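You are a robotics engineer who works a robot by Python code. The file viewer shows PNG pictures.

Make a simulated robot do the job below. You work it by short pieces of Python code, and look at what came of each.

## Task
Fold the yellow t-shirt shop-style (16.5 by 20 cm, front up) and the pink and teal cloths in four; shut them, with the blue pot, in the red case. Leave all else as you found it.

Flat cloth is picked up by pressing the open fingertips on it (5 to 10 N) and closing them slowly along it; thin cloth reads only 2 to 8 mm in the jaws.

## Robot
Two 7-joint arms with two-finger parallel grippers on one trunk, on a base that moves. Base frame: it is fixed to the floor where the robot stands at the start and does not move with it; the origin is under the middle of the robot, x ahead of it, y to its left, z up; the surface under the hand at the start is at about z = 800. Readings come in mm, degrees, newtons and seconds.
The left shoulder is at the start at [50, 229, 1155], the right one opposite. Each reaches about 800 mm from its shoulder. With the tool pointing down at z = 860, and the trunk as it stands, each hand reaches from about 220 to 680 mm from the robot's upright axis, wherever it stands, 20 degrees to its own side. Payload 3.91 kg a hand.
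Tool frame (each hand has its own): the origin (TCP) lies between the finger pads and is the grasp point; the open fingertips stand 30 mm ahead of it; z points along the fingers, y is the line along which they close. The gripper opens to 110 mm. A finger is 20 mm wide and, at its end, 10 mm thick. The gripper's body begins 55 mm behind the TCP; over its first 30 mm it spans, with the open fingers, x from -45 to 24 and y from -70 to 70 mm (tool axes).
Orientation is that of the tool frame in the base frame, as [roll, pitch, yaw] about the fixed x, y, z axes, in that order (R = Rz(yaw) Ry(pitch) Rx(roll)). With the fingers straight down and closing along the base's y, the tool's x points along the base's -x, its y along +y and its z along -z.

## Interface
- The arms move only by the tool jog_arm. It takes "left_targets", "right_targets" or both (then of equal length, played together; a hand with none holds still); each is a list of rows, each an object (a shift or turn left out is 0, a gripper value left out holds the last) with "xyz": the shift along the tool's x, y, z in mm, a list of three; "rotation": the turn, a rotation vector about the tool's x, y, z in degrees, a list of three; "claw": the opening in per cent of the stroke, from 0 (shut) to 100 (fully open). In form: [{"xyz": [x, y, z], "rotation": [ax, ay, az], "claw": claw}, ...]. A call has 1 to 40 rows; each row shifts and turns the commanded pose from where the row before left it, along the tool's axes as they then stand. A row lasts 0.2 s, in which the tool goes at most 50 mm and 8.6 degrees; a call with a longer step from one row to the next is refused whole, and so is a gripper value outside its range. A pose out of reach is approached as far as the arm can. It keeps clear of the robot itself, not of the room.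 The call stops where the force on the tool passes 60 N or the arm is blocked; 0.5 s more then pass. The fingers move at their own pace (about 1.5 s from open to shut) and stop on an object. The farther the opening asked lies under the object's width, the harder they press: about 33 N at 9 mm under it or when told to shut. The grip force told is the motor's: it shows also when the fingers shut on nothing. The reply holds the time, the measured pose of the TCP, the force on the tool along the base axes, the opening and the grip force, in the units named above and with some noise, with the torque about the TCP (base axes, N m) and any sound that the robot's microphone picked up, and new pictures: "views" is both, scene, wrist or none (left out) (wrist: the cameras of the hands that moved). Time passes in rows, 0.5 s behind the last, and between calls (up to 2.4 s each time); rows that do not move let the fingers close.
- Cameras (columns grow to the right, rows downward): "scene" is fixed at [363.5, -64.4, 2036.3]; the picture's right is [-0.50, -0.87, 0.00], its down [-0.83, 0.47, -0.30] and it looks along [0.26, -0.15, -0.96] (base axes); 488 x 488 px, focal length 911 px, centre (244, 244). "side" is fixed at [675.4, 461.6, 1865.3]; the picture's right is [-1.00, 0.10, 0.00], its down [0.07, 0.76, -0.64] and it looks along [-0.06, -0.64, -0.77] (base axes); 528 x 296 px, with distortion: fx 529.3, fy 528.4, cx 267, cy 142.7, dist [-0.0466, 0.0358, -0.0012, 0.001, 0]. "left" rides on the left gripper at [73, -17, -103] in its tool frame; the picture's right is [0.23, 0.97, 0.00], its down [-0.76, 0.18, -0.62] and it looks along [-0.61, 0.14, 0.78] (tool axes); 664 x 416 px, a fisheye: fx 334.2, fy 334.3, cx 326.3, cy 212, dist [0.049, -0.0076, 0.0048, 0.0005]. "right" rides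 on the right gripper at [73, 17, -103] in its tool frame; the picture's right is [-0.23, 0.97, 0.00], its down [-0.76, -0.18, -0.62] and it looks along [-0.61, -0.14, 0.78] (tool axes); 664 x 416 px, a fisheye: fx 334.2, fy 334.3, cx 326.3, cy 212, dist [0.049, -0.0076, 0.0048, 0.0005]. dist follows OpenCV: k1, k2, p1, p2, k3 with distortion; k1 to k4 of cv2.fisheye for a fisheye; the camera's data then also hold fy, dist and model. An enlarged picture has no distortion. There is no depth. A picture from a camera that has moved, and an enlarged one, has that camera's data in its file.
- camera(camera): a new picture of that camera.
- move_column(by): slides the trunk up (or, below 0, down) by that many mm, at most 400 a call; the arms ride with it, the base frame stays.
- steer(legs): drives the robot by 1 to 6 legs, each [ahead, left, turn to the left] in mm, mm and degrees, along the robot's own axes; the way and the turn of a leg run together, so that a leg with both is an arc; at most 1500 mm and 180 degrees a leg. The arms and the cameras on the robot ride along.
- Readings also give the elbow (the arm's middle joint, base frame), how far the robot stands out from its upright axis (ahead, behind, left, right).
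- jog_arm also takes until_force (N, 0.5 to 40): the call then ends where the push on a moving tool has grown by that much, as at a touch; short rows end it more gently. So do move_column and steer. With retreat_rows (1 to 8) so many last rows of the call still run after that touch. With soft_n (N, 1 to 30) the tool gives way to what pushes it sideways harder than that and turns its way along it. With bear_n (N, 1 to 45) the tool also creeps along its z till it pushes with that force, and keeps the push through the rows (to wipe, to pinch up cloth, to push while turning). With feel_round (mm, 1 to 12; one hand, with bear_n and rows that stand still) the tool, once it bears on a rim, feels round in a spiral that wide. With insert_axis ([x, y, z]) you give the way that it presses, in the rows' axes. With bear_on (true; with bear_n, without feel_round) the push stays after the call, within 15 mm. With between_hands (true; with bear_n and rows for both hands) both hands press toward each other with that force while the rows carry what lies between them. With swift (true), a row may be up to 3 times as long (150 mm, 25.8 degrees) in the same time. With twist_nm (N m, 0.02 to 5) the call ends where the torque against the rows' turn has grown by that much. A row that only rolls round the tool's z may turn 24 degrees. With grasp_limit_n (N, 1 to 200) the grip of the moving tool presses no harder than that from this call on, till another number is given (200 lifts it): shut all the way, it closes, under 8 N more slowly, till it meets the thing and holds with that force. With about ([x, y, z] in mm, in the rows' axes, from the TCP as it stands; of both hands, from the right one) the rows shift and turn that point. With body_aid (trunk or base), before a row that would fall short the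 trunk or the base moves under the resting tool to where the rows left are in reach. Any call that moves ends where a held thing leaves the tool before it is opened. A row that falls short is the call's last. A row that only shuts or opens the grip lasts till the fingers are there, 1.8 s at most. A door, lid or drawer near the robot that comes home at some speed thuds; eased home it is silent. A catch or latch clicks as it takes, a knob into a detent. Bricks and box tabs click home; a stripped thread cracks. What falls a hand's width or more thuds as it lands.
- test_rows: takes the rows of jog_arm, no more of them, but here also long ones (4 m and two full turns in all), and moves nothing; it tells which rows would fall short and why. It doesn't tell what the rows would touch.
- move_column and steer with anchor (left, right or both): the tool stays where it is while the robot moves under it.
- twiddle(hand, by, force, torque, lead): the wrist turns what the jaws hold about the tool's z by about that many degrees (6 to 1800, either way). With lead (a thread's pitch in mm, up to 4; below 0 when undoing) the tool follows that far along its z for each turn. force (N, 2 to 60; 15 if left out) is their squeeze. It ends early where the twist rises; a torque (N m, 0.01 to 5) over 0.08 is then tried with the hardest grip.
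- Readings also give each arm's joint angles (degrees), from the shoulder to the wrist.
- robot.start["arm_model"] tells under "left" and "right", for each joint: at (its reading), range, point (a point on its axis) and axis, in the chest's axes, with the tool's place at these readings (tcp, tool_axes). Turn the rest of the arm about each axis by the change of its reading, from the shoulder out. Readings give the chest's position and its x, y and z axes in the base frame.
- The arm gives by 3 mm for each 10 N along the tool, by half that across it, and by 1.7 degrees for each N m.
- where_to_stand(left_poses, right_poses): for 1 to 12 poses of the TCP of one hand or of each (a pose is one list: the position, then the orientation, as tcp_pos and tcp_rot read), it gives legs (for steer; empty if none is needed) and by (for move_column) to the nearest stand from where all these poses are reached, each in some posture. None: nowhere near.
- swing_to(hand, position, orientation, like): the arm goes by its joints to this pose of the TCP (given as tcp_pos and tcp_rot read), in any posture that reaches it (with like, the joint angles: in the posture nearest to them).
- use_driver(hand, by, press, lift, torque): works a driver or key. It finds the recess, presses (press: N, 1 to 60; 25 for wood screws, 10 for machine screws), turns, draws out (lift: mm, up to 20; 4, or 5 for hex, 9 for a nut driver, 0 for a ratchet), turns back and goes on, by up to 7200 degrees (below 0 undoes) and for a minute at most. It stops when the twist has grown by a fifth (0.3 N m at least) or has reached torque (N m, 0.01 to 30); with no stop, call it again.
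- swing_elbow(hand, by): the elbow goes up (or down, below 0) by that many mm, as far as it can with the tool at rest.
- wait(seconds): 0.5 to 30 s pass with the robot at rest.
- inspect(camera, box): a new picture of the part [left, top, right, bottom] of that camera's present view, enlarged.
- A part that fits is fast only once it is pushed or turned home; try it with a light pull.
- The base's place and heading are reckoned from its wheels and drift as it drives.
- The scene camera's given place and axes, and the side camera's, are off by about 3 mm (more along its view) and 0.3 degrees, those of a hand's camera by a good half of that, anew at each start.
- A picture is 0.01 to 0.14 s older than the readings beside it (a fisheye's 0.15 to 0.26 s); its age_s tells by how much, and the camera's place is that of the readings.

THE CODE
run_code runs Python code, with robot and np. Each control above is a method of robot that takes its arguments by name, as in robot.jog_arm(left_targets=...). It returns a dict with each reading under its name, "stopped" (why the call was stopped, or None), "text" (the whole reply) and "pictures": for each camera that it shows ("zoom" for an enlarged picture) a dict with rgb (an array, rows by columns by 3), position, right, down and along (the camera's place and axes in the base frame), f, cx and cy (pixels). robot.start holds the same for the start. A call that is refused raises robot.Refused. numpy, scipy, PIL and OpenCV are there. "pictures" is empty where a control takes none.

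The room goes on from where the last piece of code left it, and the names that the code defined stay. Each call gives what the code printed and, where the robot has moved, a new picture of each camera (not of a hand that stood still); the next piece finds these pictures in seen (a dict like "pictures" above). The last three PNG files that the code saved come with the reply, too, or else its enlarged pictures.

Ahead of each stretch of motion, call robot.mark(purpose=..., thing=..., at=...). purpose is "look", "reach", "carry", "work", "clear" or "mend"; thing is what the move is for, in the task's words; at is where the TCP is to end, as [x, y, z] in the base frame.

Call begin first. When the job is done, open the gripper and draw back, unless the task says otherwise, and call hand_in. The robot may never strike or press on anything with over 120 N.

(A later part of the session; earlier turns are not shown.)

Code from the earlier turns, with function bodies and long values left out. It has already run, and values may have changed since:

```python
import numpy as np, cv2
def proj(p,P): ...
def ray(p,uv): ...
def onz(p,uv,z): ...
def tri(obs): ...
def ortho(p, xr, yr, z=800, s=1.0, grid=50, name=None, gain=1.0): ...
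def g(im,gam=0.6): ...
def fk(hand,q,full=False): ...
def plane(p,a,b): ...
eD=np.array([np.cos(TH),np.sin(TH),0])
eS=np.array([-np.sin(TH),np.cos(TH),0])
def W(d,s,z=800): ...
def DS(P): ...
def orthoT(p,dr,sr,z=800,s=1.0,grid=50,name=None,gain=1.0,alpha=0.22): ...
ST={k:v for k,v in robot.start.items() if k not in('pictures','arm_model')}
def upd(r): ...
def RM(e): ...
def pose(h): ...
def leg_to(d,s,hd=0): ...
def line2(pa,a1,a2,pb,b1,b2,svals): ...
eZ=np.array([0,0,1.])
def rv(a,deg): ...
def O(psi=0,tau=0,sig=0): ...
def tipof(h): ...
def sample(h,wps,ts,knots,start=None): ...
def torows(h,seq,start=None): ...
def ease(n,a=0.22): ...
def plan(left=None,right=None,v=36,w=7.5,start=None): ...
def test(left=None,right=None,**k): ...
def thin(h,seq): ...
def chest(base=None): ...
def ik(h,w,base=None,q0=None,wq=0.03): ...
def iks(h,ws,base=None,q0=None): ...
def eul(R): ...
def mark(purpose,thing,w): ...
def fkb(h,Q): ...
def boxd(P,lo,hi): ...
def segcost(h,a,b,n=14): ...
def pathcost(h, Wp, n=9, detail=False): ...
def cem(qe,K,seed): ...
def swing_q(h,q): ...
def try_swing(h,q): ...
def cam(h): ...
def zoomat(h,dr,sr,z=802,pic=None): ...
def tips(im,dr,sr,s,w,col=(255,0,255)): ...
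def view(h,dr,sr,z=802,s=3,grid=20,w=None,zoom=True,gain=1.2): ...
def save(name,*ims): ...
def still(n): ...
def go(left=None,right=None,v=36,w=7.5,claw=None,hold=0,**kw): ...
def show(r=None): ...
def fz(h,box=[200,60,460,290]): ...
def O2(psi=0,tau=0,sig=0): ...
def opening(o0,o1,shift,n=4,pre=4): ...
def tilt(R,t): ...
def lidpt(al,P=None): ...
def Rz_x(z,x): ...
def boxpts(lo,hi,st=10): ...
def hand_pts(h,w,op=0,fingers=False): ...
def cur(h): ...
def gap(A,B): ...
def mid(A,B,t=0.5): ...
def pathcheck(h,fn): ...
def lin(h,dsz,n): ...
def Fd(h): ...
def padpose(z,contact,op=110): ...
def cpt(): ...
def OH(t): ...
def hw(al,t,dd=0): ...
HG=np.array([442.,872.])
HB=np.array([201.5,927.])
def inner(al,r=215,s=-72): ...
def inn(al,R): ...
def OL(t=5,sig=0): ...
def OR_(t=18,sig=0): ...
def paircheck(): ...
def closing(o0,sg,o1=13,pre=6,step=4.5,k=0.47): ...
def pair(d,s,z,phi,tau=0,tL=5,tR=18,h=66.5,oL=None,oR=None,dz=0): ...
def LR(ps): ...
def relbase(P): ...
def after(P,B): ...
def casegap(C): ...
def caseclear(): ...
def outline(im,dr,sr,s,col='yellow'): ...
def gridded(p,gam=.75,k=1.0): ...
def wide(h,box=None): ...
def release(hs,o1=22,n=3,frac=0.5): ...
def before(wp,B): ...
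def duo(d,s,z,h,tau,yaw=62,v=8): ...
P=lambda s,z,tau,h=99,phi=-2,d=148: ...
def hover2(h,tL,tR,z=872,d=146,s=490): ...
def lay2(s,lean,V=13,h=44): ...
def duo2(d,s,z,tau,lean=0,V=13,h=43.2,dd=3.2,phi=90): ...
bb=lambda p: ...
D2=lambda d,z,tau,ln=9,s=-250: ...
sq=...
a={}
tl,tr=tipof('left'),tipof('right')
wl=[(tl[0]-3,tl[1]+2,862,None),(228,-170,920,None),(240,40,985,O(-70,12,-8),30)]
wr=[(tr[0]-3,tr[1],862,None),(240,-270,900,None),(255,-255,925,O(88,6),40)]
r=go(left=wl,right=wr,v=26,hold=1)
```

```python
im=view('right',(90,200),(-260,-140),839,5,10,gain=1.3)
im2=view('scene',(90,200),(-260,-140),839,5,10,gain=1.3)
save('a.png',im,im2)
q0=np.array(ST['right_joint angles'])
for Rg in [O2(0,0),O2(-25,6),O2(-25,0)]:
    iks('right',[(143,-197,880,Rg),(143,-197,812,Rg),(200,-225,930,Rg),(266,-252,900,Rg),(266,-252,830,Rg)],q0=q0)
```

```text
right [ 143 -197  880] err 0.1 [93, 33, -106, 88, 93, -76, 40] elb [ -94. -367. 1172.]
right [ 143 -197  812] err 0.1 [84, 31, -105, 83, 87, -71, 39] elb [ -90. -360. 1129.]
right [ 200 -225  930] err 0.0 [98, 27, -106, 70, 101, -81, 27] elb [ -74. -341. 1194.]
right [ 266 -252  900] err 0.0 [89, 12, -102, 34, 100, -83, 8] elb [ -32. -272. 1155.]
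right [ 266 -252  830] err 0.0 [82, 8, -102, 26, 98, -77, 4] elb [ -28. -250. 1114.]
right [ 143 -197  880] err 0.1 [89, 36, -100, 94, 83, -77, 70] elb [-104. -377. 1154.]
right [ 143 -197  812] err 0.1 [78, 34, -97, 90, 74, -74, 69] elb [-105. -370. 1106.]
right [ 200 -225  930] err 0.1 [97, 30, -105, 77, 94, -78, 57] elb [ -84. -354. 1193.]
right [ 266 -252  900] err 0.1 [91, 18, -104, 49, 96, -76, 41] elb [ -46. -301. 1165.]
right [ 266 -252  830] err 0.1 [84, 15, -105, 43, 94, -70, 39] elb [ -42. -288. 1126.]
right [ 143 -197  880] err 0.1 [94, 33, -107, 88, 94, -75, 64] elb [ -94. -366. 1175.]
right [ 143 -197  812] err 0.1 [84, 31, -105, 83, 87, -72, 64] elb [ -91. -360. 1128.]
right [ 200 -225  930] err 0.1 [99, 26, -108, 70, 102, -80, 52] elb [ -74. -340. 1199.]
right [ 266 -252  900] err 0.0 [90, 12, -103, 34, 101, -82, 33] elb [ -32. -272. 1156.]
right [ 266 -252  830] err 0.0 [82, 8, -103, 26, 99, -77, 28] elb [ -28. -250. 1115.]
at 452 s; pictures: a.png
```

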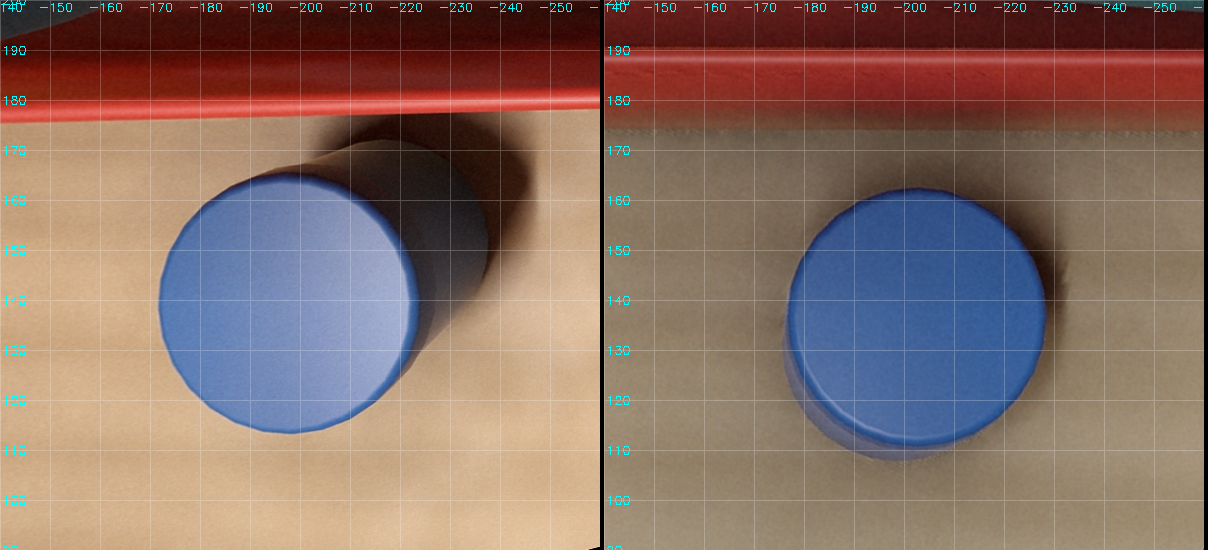

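```python
Rg=O2(20,-3)
ws=[(185,-215,915,O2(50,1),66),(140,-197.5,868,Rg,72)]
r=test(right=ws+[(139.5,-197.5,815,Rg,72)]); print(caseclear())
assert 'every row' in r['text']
mark('reach','blue pot',(139.5,-197.5,815,Rg))
r=go(right=ws,v=28,hold=1)
save('a.png',view('right',(90,200),(-260,-140),839,5,10,gain=1.3,w=(139.5,-197.5,815,Rg,72)))
```

```text
14 rows: every row is in reach
[  9. 170. 101. 116. 144.]
left tip [240.1  40.  983.8] rot [171.3, 11.9, 101.3] F [0.0, -0.2, -0.1] open 30.0 g 0.1 q [85, 29, -76, 90, 76, -90, 3] elb [  98.  352. 1140.]
right tip [ 139.9 -196.9  867.3] rot [-179.8, -3.1, -167.2] F [-0.3, 0.4, -0.2] open 71.9 g 0.0 q [94, 31, -109, 85, 96, -76, 19] elb [ -86. -358. 1172.]
t 454.6 base ds [-312.2   82.1] hd -14.3 chest z 1159.9
at 455 s; pictures: scene, right, side, a.png
```

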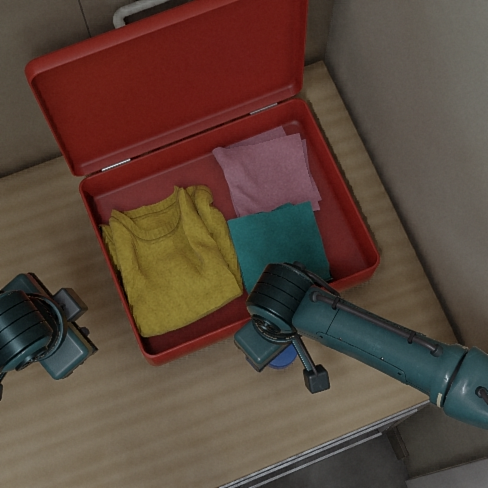

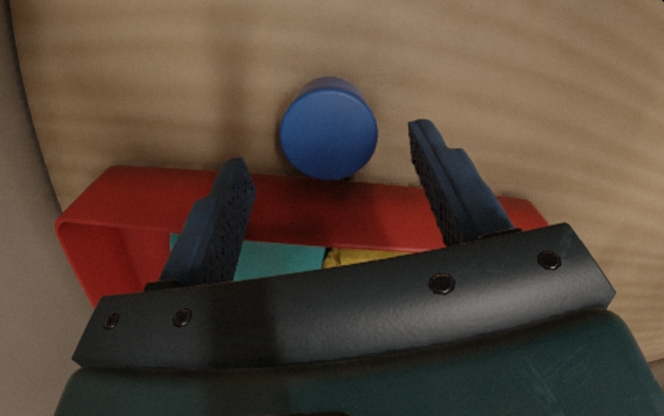

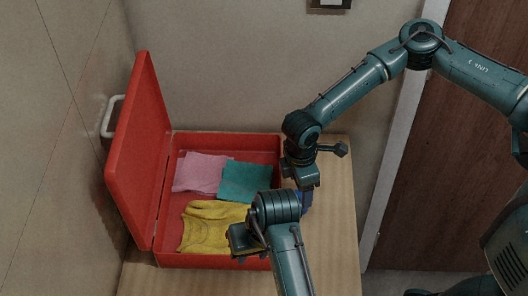

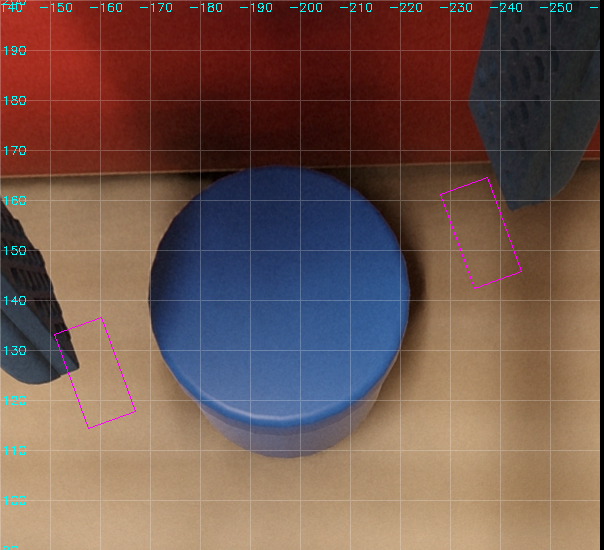

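```python
r=go(right=[(139.5,-196,816,Rg,68)],v=16)
r=upd(robot.jog_arm(right_targets=[{'claw':0}]+still(1),grasp_limit_n=12)); show(r)
assert 45<ST['right_opening']<56
ws=[(141,-196,860,None),(152,-203,905,None),(215,-232,912,O2(14,-1)),(266,-252,885,O2(10,0))]
r=test(right=ws+[(266,-252,828,O2(10,0))]); print(caseclear())
assert 'every row' in r['text']
mark('carry','blue pot',(266,-252,832,O2(10,0)))
r=go(right=ws,v=22,hold=2)
save('a.png',fz('right',[130,0,530,300]))
```

```text
left tip [240.   39.9 983.8] rot [171.3, 11.9, 101.2] F [-0.2, -0.2, 0.2] open 30.0 g 0.1 q [85, 29, -76, 90, 76, -90, 3] elb [  98.  352. 1140.]
right tip [ 139.9 -196.7  816.1] rot [-179.8, -3.1, -167.2] F [-0.1, 0.5, -0.5] open 68.0 g 0.1 q [89, 29, -111, 82, 93, -71, 18] elb [ -80. -350. 1147.]
t 456.0 base ds [-312.2   82.1] hd -14.3 chest z 1160.7
left tip [240.   40.  983.8] rot [171.3, 11.9, 101.3] F [-0.3, -0.2, 0.1] open 30.0 g 0.1 q [85, 29, -76, 90, 76, -90, 3] elb [  98.  352. 1140.]
right tip [ 140.1 -196.8  816. ] rot [-179.8, -3.1, -167.2] F [-0.2, 0.4, -0.5] open 50.8 g 9.7 q [89, 29, -111, 82, 93, -71, 18] elb [ -80. -350. 1147.]
t 457.8 base ds [-312.2   82.1] hd -14.3 chest z 1160.6
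10 rows: every row is in reach
[ 16. 141. 102.  65. 121.]
left tip [240.2  40.1 983.7] rot [171.3, 11.9, 101.2] F [-0.2, -0.2, 0.2] open 30.0 g 0.1 q [85, 29, -76, 90, 76, -90, 3] elb [  98.  352. 1140.]
right tip [ 265.4 -251.5  885.6] rot [179.7, 0.1, -177.0] F [-0.4, 0.6, -0.8] open 50.8 g 9.6 q [88, 12, -102, 34, 100, -81, -3] elb [ -32. -272. 1147.]
t 460.9 base ds [-312.2   82.1] hd -14.3 chest z 1160.7
at 461 s; pictures: scene, right, side, a.png
```

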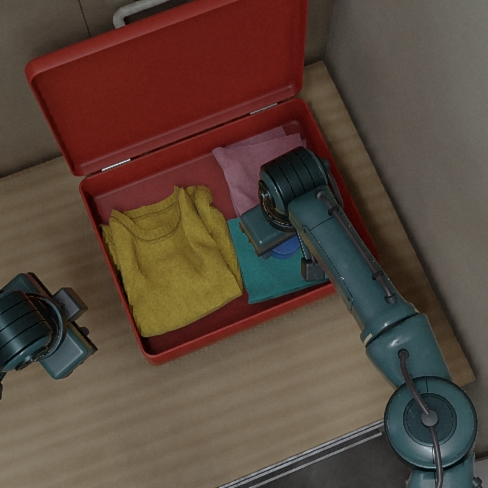

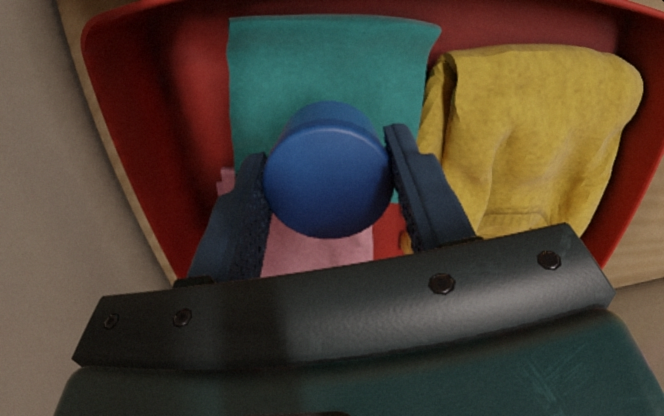

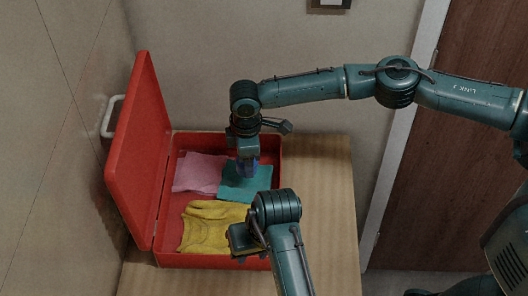

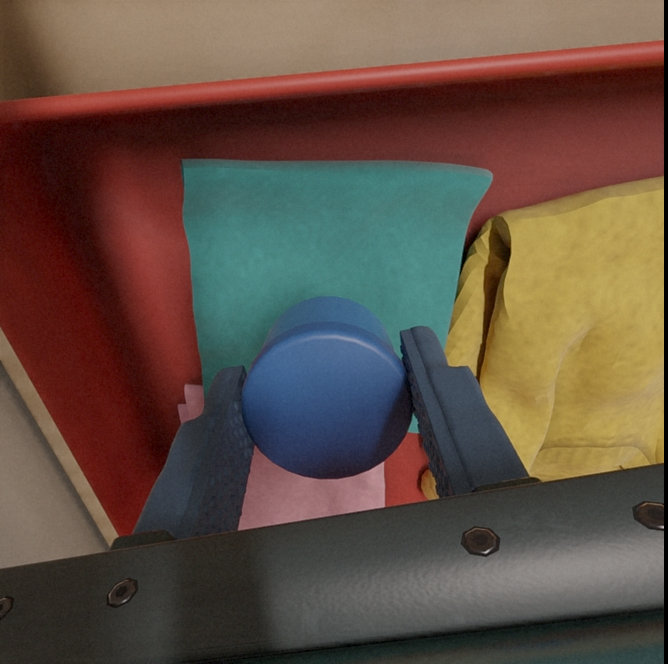

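```python
r=go(right=[(266,-252,846,None)],v=16)
r=upd(robot.jog_arm(right_targets=lin('right',(0,0,-24),8),until_force=2.0)); show(r)
save('a.png',fz('right',[130,0,530,300]))
```

```text
left tip [240.3  40.1 983.7] rot [171.3, 11.9, 101.3] F [-0.4, -0.1, 0.2] open 30.0 g 0.0 q [85, 29, -76, 90, 76, -90, 3] elb [  98.  352. 1140.]
right tip [ 266.3 -251.7  845.9] rot [179.7, 0.1, -177.0] F [-0.4, 0.5, -0.8] open 50.8 g 9.6 q [84, 9, -102, 28, 99, -78, -5] elb [ -29. -258. 1123.]
t 462.3 base ds [-312.2   82.1] hd -14.3 chest z 1160.7
STOPPED: stopped in row 8 (right hand): the force on the tool changed by as much as was asked; the commanded pose now lies on the row's line, as far along as the tool got
left tip [240.   40.2 983.7] rot [171.3, 11.9, 101.3] F [-0.4, -0.2, 0.2] open 30.0 g 0.0 q [85, 29, -76, 90, 76, -90, 3] elb [  98.  352. 1140.]
right tip [ 267.1 -251.8  826.9] rot [179.7, 0.1, -177.0] F [0.1, 0.7, 0.6] open 50.8 g 9.3 q [81, 7, -101, 24, 98, -77, -8] elb [ -27. -246. 1110.]
t 464.6 base ds [-312.2   82.1] hd -14.3 chest z 1160.7
stopped in row 8 (right hand): the force on the tool changed by as much as was asked; the commanded pose now lies on the row's line, as far along as the tool got
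at 465 s; pictures: scene, right, side, a.png
```

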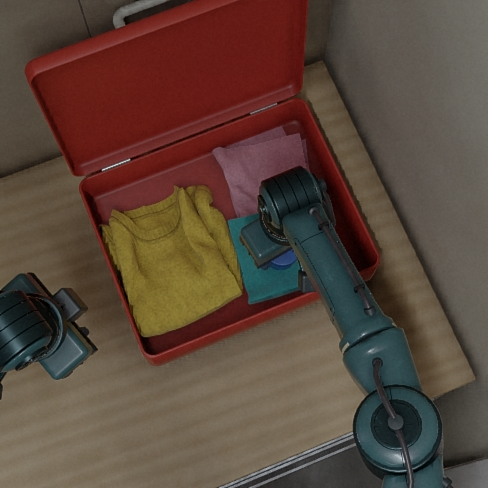

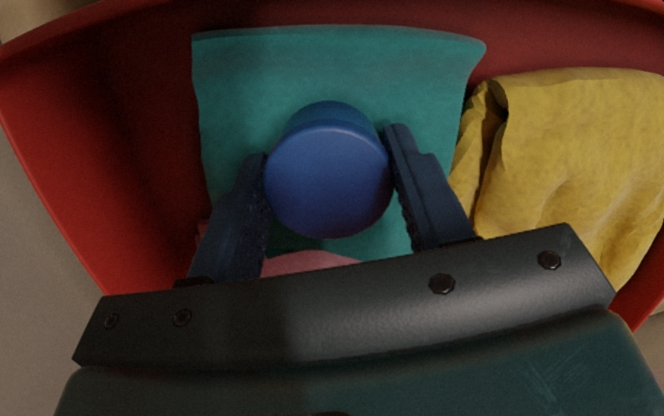

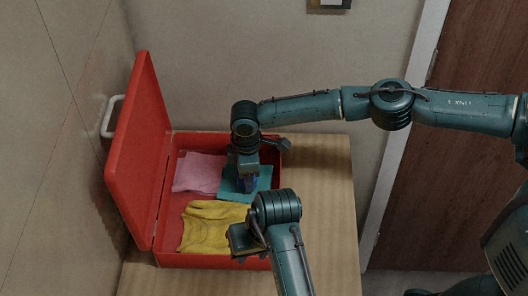

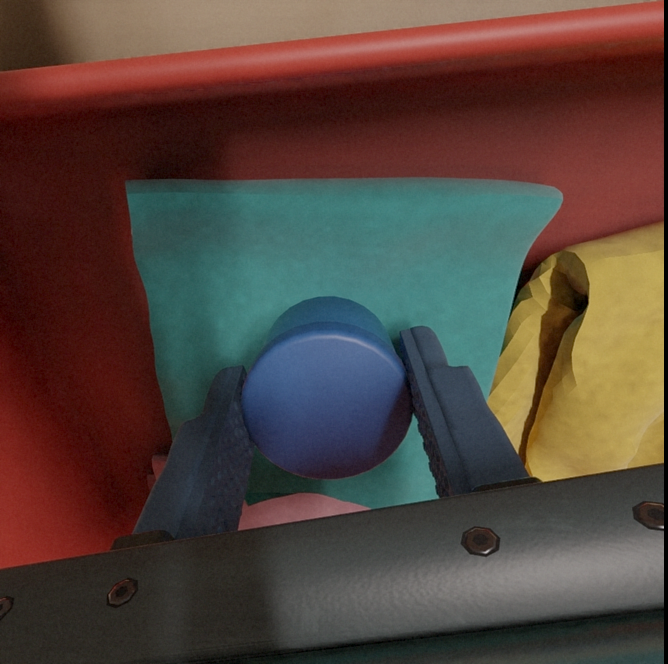

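```python
mark('clear','blue pot',(172,-200,1005,O(88,0)))
r=upd(robot.jog_arm(right_targets=[{'xyz':[0,0,0],'claw':55},{'xyz':[0,0,0],'claw':62}]+still(2),grasp_limit_n=200))
t=tipof('right')
ws=[(t[0],t[1],875,None),(235,-232,945,O(45,2),55),(172,-200,1005,O(88,0),44)]
r=test(right=ws); assert 'every row' in r['text']
r=go(right=ws,v=28,hold=1)
ps=robot.inspect(camera='scene',box=[10,20,130,140])['pictures']['zoom']; pd=robot.inspect(camera='side',box=[85,130,185,230])['pictures']['zoom']
save('a.png',g(ps['rgb'],.7),g(pd['rgb'],.7))
save('b.png',view('scene',(170,470),(-390,-20),815,2.2,gain=1.4))
save('c.png',g(zoomat('side',(180,450),(-370,-40),830)['rgb'],.75),g(wide('right',[130,0,530,300])['rgb'],.75))
```

```text
15 rows: every row is in reach
left tip [240.1  40.  983.8] rot [171.3, 11.9, 101.2] F [-0.2, -0.3, 0.1] open 30.0 g 0.0 q [85, 29, -77, 90, 76, -90, 3] elb [  98.  352. 1141.]
right tip [ 171.2 -200.2 1005. ] rot [-179.8, -0.1, -98.9] F [-0.2, 0.6, -0.6] open 43.9 g 0.0 q [101, 30, -95, 79, 99, -92, -54] elb [ -88. -353. 1211.]
t 469.2 base ds [-312.2   82.1] hd -14.3 chest z 1160.3
at 469 s; pictures: scene, right, side, a.png, b.png, c.png
```

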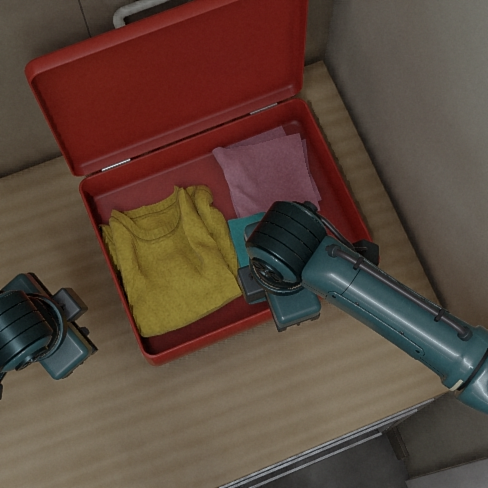

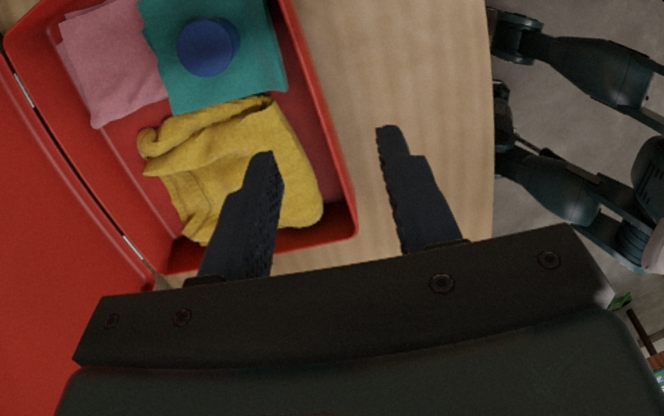

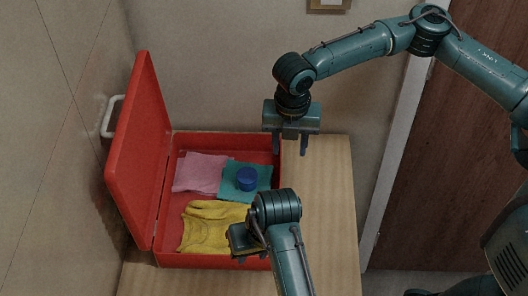

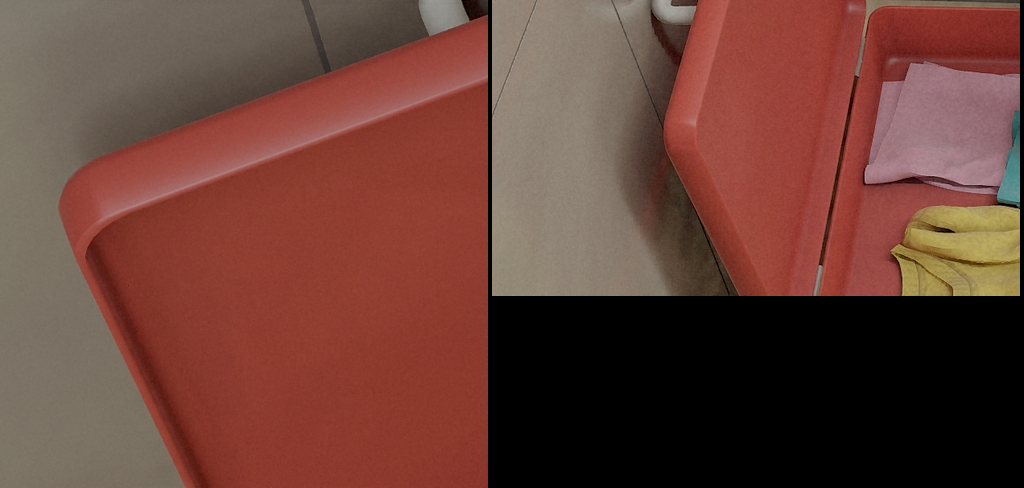

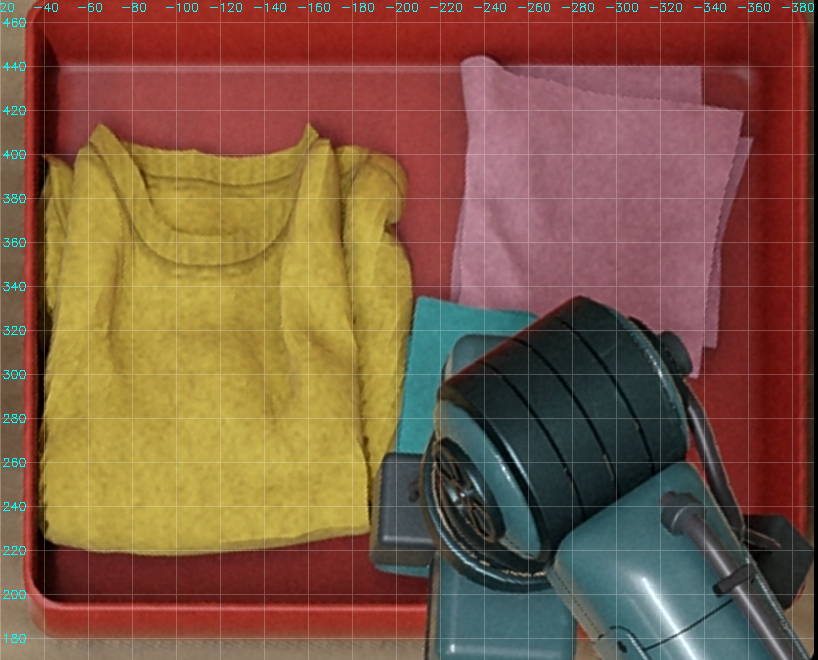

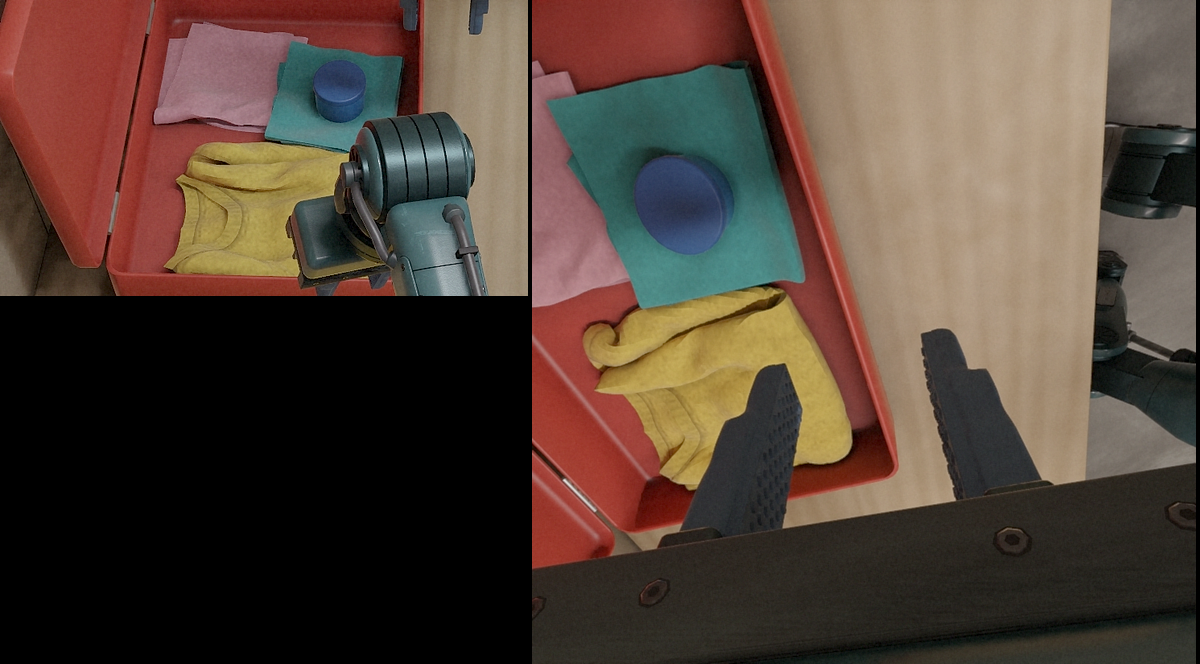

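```python
for uv1,uv2 in [((100,220),(205,122)),((75,172),(176,135))]:
    X,res=tri([(ps,uv1),(pd,uv2)]); print(DS(X).round(1),res)
for uv in [(200,177),(400,103)]: print(DS(onz(ps,uv,1141)).round(1))
HL=np.array([461.,872.]); RL=268.   # hinge and rim radius, left hand's frame
def lidL(al,r,n=0):
    a=np.radians(al); return HL[0]-r*np.cos(a)+n*np.sin(a), HL[1]+r*np.sin(a)+n*np.cos(a)
def RLid(pitch,yaw=-20):
    p=np.radians(pitch); y=np.radians(yaw)
    M=rv(eS,-pitch)@rv(eZ,yaw)
    z=M@eD; x=M@eS
    return np.array([x,np.cross(z,x),z]).T
print(RLid(0).round(2), np.linalg.det(RLid(0)))
sL=-62
pre=(*[lidL(95,RL,-45)[0]],sL+18,lidL(95,RL,-45)[1],RLid(-5),30)
grip=(lidL(95,RL,12)[0],sL,lidL(95,RL,12)[1],RLid(-5),30)
print(np.round(pre[:3]),np.round(grip[:3]))
w70=(lidL(70,RL,12)[0],sL,lidL(70,RL,12)[1],RLid(15),None)
wl=[(300,30,1060,mid(pose('left')[1],pre[3],.55),30),pre]
r=test(left=wl); r=test(left=wl+[grip,w70])
path=[(lidL(al,RL-16,6)[0],sL,lidL(al,RL-16,6)[1],RLid(p)) for al,p in [(55,12),(40,6),(25,0),(14,-4)]]
r=test(left=wl+[grip,w70]+path)
iks('left',[pre,grip,w70]+path,q0=np.array([85,20,-80,50,30,-30,0]))
```

```text
[ 466.1  -43.3 1143.9] [0.8 0.8]
[ 486.1  -41.1 1134.7] [2.3 2.3]
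[ 470.4  -72.4 1141. ]
[ 470.5 -129.9 1141. ]
[[ 0.45 -0.    0.89]
 [ 0.89  0.   -0.45]
 [ 0.    1.    0.  ]] 0.9999999999999994
[ 440.  -44. 1143.] [ 496.  -62. 1138.]
14 rows: every row is in reach
20 rows: every row is in reach
29 rows: every row is in reach
left [ 440.  -44. 1143.] err 0.0 [89, 20, -88, 74, 6, -49, -4] elb [ 104.  303. 1155.]
left [ 496.  -62. 1138.] err 0.0 [89, 10, -89, 50, 7, -35, -5] elb [ 101.  247. 1156.]
left [ 381.  -62. 1128.] err 0.0 [80, 20, -91, 83, -29, -60, 10] elb [ 100.  301. 1107.]
left [ 321.  -62. 1082.] err 0.0 [75, 21, -94, 94, -29, -71, 8] elb [  95.  310. 1084.]
left [ 272.  -62. 1039.] err 0.0 [72, 20, -96, 102, -27, -79, 7] elb [  90.  309. 1066.]
left [235. -62. 984.] err 0.0 [68, 19, -99, 105, -26, -84, 10] elb [  81.  303. 1043.]
left [218. -62. 939.] err 0.0 [64, 18, -101, 103, -27, -85, 13] elb [  73.  299. 1023.]
at 469 s; pictures: scene, side
```

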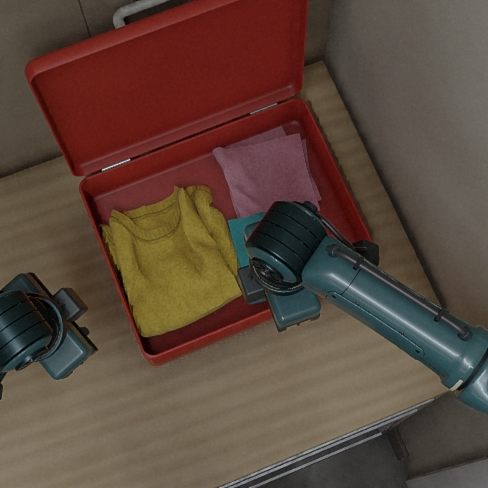

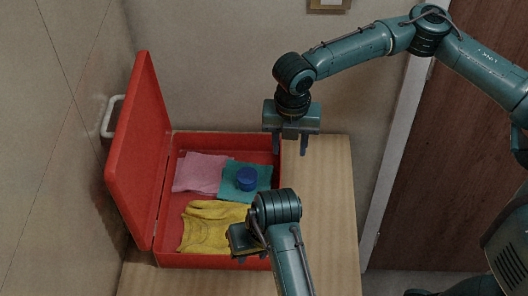

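```python
pre=(436,-44,1144,RLid(-3),30)
wl=[(300,30,1060,mid(pose('left')[1],pre[3],.55),30),pre]
r=test(left=wl); assert 'every row' in r['text']
mark('reach','red case',(488,-62,1141,RLid(-3)))
r=go(left=wl,hold=1)
pl=wide('left',[200,40,480,260]); ps=robot.inspect(camera='scene',box=[0,20,140,160])['pictures']['zoom']; pd=robot.inspect(camera='side',box=[85,150,215,230])['pictures']['zoom']
save('a.png',g(pl['rgb'],.7)); save('b.png',g(ps['rgb'],.7),g(pd['rgb'],.7))
```

```text
14 rows: every row is in reach
left tip [ 435.5  -44.5 1144.3] rot [93.0, 1.1, 63.1] F [-0.5, 0.1, 0.4] open 30.0 g 0.0 q [90, 20, -91, 75, 3, -49, 0] elb [ 105.  304. 1160.]
right tip [ 171.3 -199.9 1004.8] rot [-179.8, 0.0, -99.0] F [-0.3, 0.5, -0.5] open 43.9 g 0.0 q [101, 30, -96, 79, 99, -92, -54] elb [ -88. -353. 1212.]
t 472.5 base ds [-312.2   82.1] hd -14.3 chest z 1161.2
at 473 s; pictures: scene, left, side, a.png, b.png
```

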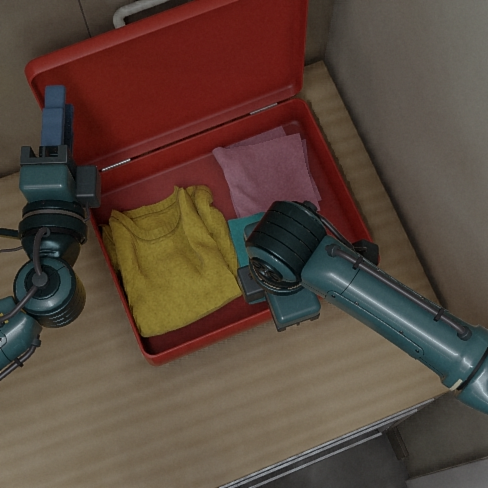

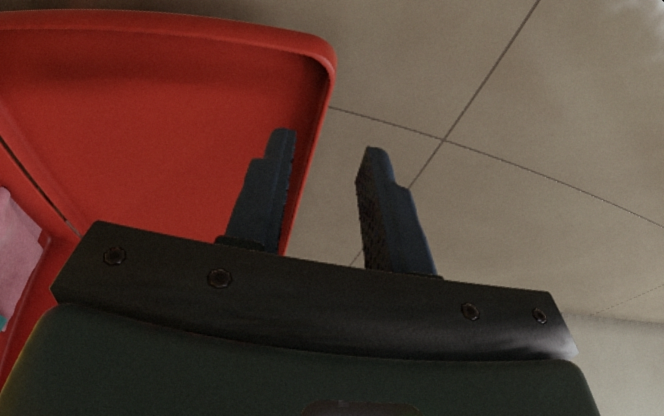

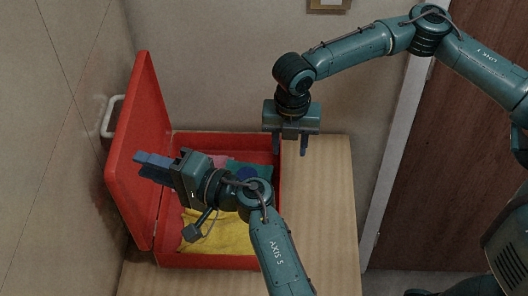

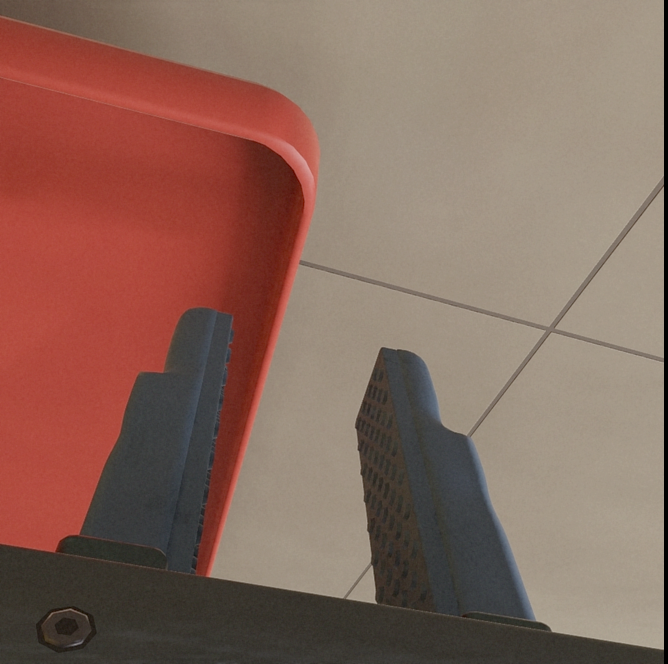

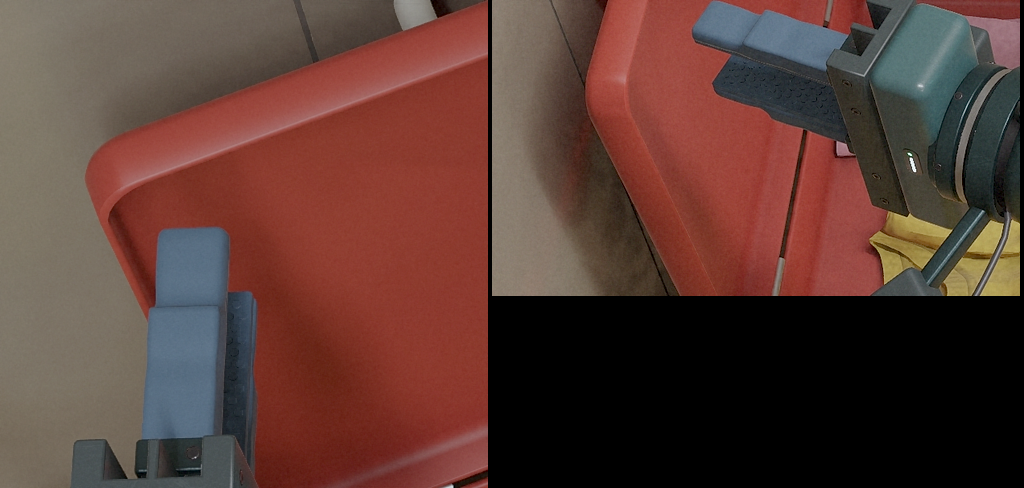

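```python
X,res=tri([(ps,(193,231)),(pd,(208,19))]); print('tip top by fixed cams',DS(X).round(1),res)
off=np.array([435.5,-44.5,1168.5])-DS(X); print('off',off.round(1))
X2,res=tri([(ps,(118,196)),(pd,(134,78))]); print('rim corner',DS(X2).round(1),res,(DS(X2)+off).round(1))
# left camera rays to the rim's top edge, cut with planes of constant d
for uv in [(292,160),(299,240),(262,370),(222,530)]:
    D=ray(pl,uv); o=pl['position']
    print(uv,[DS(o+D*((dd-DS(o)[0])/(D@eD))).round(1).tolist() for dd in (470,476,482)])
```

```text
tip top by fixed cams [ 430.1  -59.7 1168.6] [0.4 0.4]
off [ 5.4 15.2 -0.1]
rim corner [ 464.9  -42.1 1145. ] [0.6 0.6] [ 470.3  -26.8 1144.9]
(292, 160) [[470.0, -18.7, 1133.2], [476.0, -22.6, 1133.2], [482.0, -26.4, 1133.2]]
(299, 240) [[470.0, -37.9, 1139.0], [476.0, -42.6, 1139.3], [482.0, -47.3, 1139.6]]
(262, 370) [[470.0, -85.8, 1138.7], [476.0, -92.6, 1138.9], [482.0, -99.5, 1139.2]]
(222, 530) [[470.0, -189.9, 1140.0], [476.0, -201.4, 1140.3], [482.0, -212.8, 1140.7]]
at 473 s; pictures: none, as the robot has not moved
```

```python
grip=(482,-62,1140,RLid(-3),30)
r=go(left=[(458,-53,1140.5,None),grip],v=10,until_force=5)
r=upd(robot.jog_arm(left_targets=[{'claw':12},{'claw':0}]+still(2),grasp_limit_n=20)); show(r)
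save('a.png',fz('left',[200,40,480,260]),g(robot.inspect(camera='side',box=[85,150,185,210])['pictures']['zoom']['rgb'],.7))
```

```text
left tip [ 482.8  -61.7 1139.8] rot [92.5, 0.7, 63.1] F [-0.3, 0.2, 0.2] open 30.0 g 0.0 q [89, 12, -90, 56, 2, -39, -1] elb [ 103.  259. 1154.]
right tip [ 171.4 -199.9 1004.8] rot [-179.8, 0.0, -99.0] F [-0.2, 0.7, -0.5] open 43.9 g 0.1 q [101, 30, -96, 79, 99, -92, -54] elb [ -88. -353. 1212.]
t 475.1 base ds [-312.2   82.1] hd -14.3 chest z 1161.2
left tip [ 482.7  -61.7 1138. ] rot [93.0, 0.9, 63.1] F [-1.5, 0.9, 0.2] open 2.6 g 19.9 q [89, 12, -90, 56, 3, -39, -1] elb [ 103.  260. 1155.]
right tip [ 171.8 -200.  1004.7] rot [-179.8, 0.0, -99.0] F [-0.5, 0.6, -0.6] open 43.9 g 0.0 q [101, 30, -96, 79, 99, -92, -54] elb [ -88. -353. 1212.]
t 477.3 base ds [-312.2   82.1] hd -14.3 chest z 1161.1
at 477 s; pictures: scene, left, side, a.png
```

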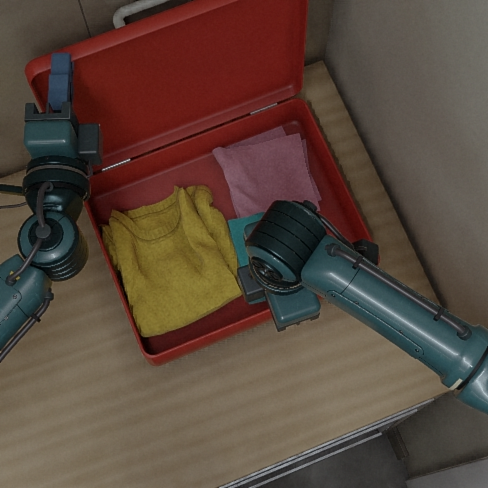

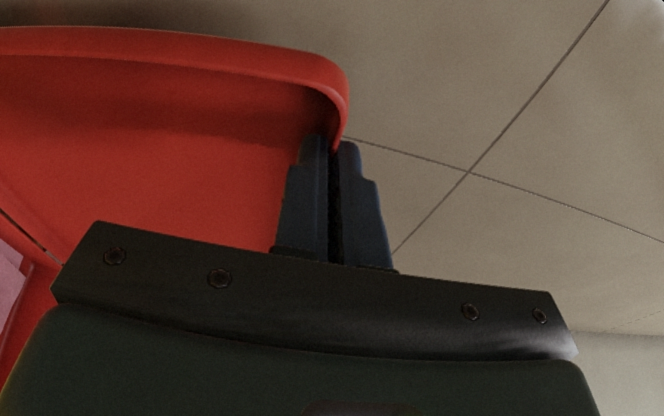

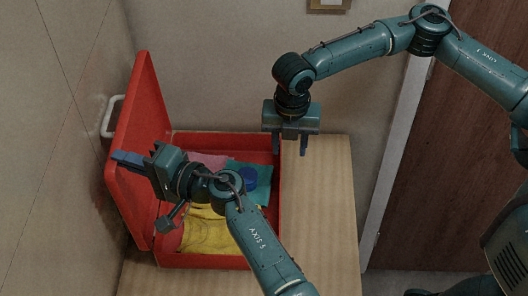

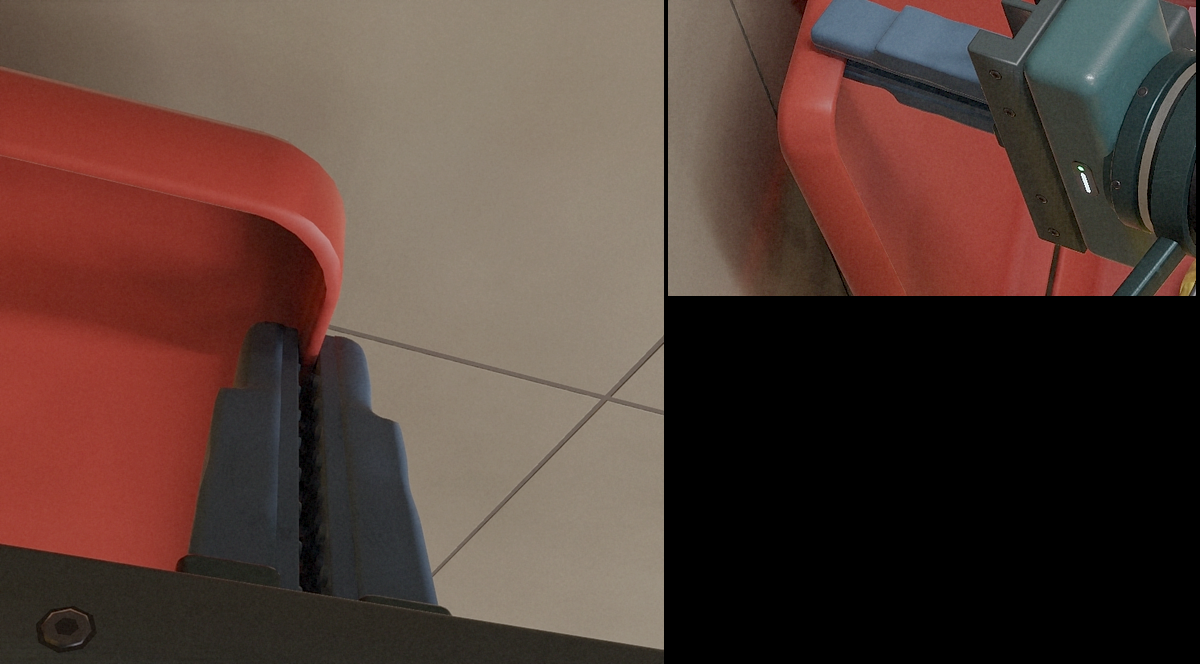

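```python
t0=tipof('left'); R0L=pose('left')[1]; HL=np.array([457.5,871.])
def arcL(dl):
    a=np.radians(dl); v=np.array([t0[0],t0[2]])-HL
    p=HL+np.array([np.cos(a)*v[0]-np.sin(a)*v[1],np.sin(a)*v[0]+np.cos(a)*v[1]])
    return (p[0],t0[1],p[1],rv(eS,-dl)@R0L)
for end in (40,48,55):
    wl=[arcL(x) for x in np.linspace(0,end,6)[1:]]
    print(end,np.round(wl[-1][:3]),wl[-1][3][:,2].round(2),end=' '); r=test(left=wl,v=16,w=4)
    print(np.round(casegap(hand_pts('left',wl[-1],3,True)-[8,18,0]))[:4],round(gap(hand_pts('left',wl[-1],3,True)-[8,18,0],hand_pts('right',cur('right'),44,True)-[4,7,0])))
iks('left',[arcL(x) for x in (20,40,48,55)],q0=np.array(ST['left_joint angles']))
print(HG,HB)
```

```text
40 [ 305.  -62. 1092.] [ 0.71 -0.43  0.56] 15 rows: every row is in reach
[ 48. 211.  47. 312.] 88
48 [ 276.  -62. 1068.] [ 0.62 -0.42  0.66] 18 rows: every row is in reach
[ 24. 211.  24. 298.] 100
55 [ 253.  -62. 1045.] [ 0.54 -0.41  0.74] 21 rows: every row is in reach
[ 10. 211.  10. 289.] 99
left [ 390.  -62. 1131.] err 0.0 [81, 19, -93, 80, -31, -60, 13] elb [ 101.  297. 1113.]
left [ 305.  -62. 1092.] err 0.0 [76, 17, -107, 83, -55, -80, 21] elb [  95.  287. 1084.]
left [ 276.  -62. 1068.] err 0.0 [74, 13, -114, 79, -61, -89, 23] elb [  91.  272. 1071.]
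left [ 253.  -62. 1045.] err 0.0 [72, 10, -119, 73, -66, -96, 24] elb [  85.  254. 1058.]
[442. 872.] [201.5 927. ]
at 477 s; pictures: scene, side
```

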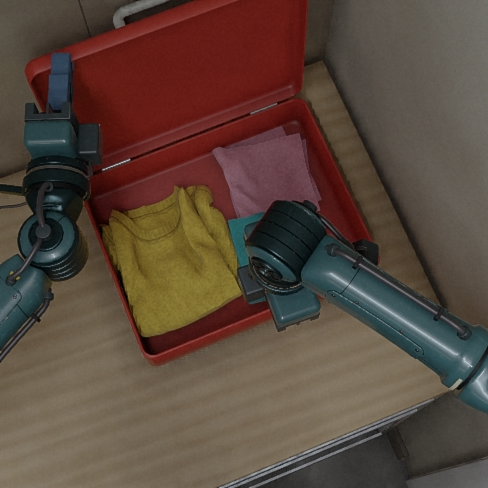

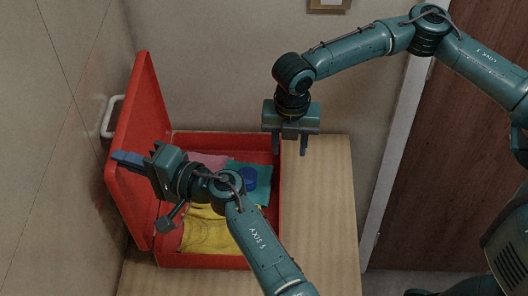

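```python
wl=[arcL(x) for x in np.linspace(0,43,6)[1:]]
wr=[(178,-200,1030,O(88,2)),(190,-199,1065,O(88,6)),(212,-199,1100,O(89,12)),(245,-198,1130,O(90,18)),(290,-198,1150,O(90,24),44)]
r=test(left=wl,right=wr,v=16,w=3.5); print(paircheck()[:,0].min())
assert 'every row' in r['text']
mark('work','red case',wl[-1])
r=go(left=wl,right=wr,v=16,w=3.5,hold=1)
pr=wide('right',[180,20,480,260]); ps=zoomat('scene',(290,390),(-280,-130),1090); pd=zoomat('side',(290,390),(-280,-130),1090)
save('a.png',g(pr['rgb'],.7)); save('b.png',g(ps['rgb'],.7),g(pd['rgb'],.7))
```

```text
17 rows: every row is in reach
108.0
left tip [ 292.5  -63.2 1085.3] rot [51.7, -13.1, 67.4] F [-1.9, -2.9, 0.4] open 3.0 g 20.3 q [72, 17, -104, 82, -61, -80, 19] elb [  89.  289. 1064.]
right tip [ 289.8 -197.3 1149.6] rot [-156.1, -0.1, -96.8] F [-0.5, 0.4, -0.6] open 43.9 g 0.1 q [110, 19, -89, 57, 92, -84, -66] elb [ -67. -302. 1264.]
t 481.1 base ds [-312.2   82.1] hd -14.3 chest z 1161.6
at 481 s; pictures: scene, right, left, side, a.png, b.png
```

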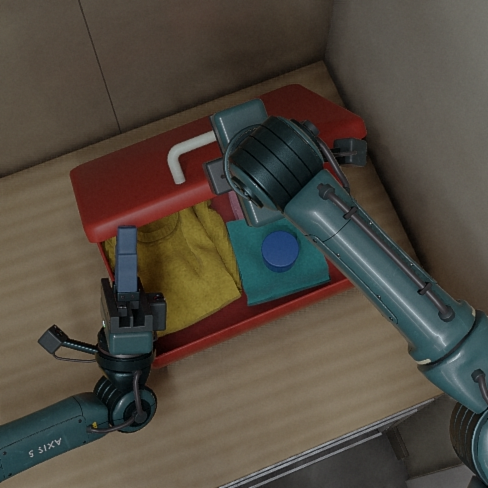

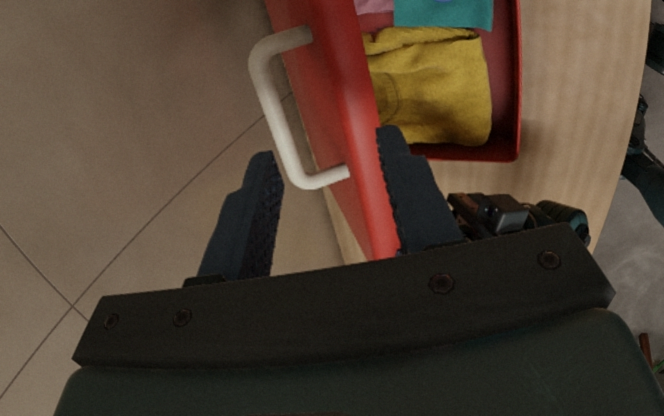

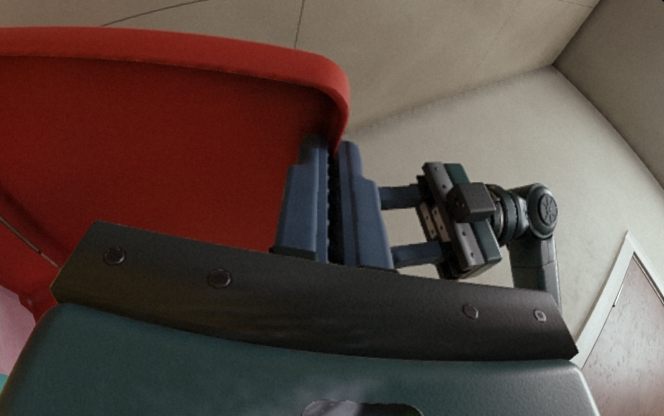

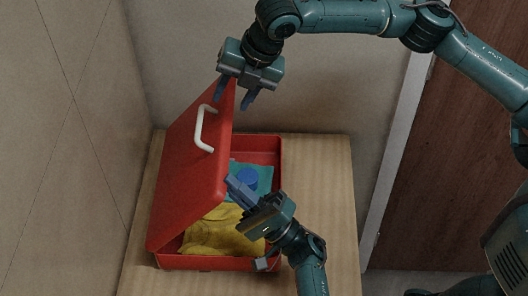

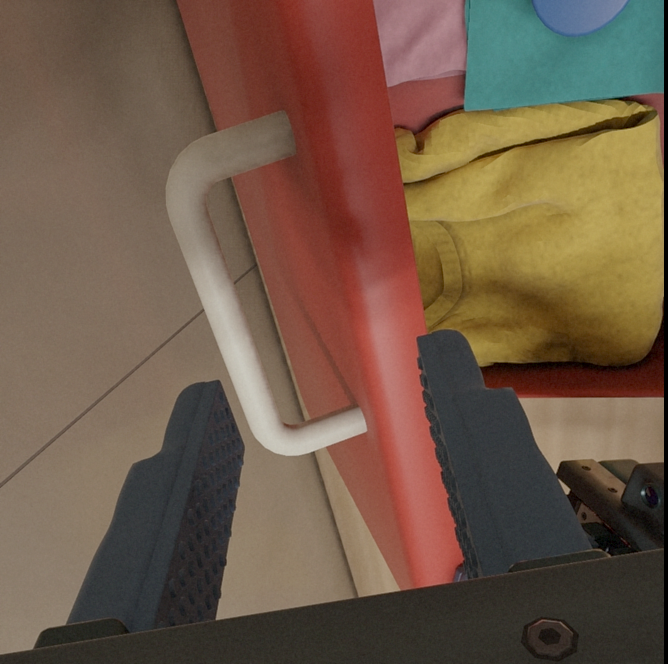

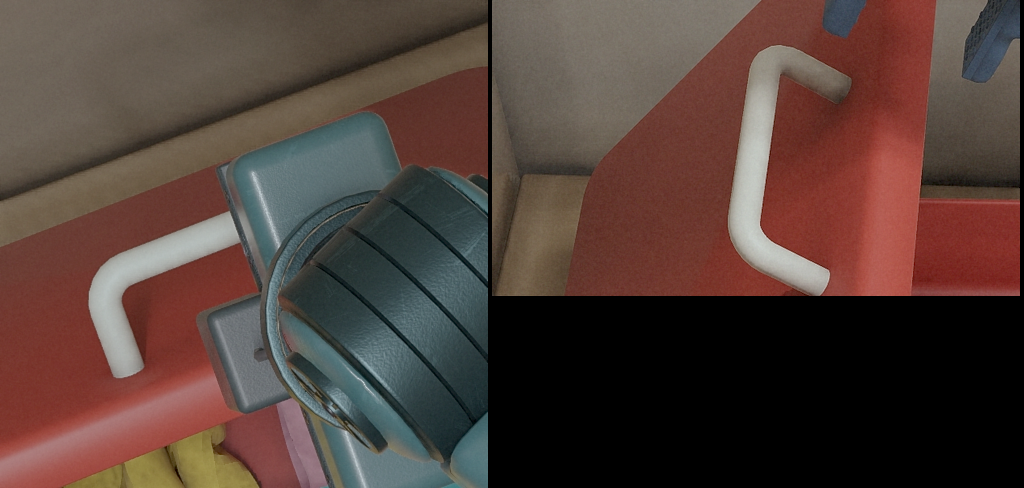

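```python
for name,obs in [('L fixed',[(ps,(110,283)),(pd,(746-492,237))]),('L all',[(pr,(278,438)),(pd,(746-492,237)),(ps,(110,283))]),('R',[(pr,(190,178)),(pd,(772-492,62))])]:
    X,res=tri(obs); print(name,DS(X).round(1),res)
# the bar's two ends from the right camera alone, with its known length along s
for sL_ in (-146,-150,-154):
    o=pr['position']; out=[]
    for uv,s_ in (((278,438),sL_),((190,178),sL_-98)):
        D=ray(pr,uv); out.append(DS(o+D*((s_-DS(o)[1])/(D@eS))).round(1).tolist())
    print(out)
```

```text
L fixed [ 341.  -153.6 1095.8] [0.3 0.3]
L all [ 339.3 -150.5 1102. ] [1.7 1.8 2.7]
R [ 340.3 -238.9 1101.8] [1.2 1.2]
[[342.8, -146.0, 1098.6], [322.7, -244.0, 1127.1]]
[[338.9, -150.0, 1104.0], [306.7, -248.0, 1148.4]]
[[334.9, -154.0, 1109.3], [290.7, -252.0, 1169.6]]
at 481 s; pictures: none, as the robot has not moved
```

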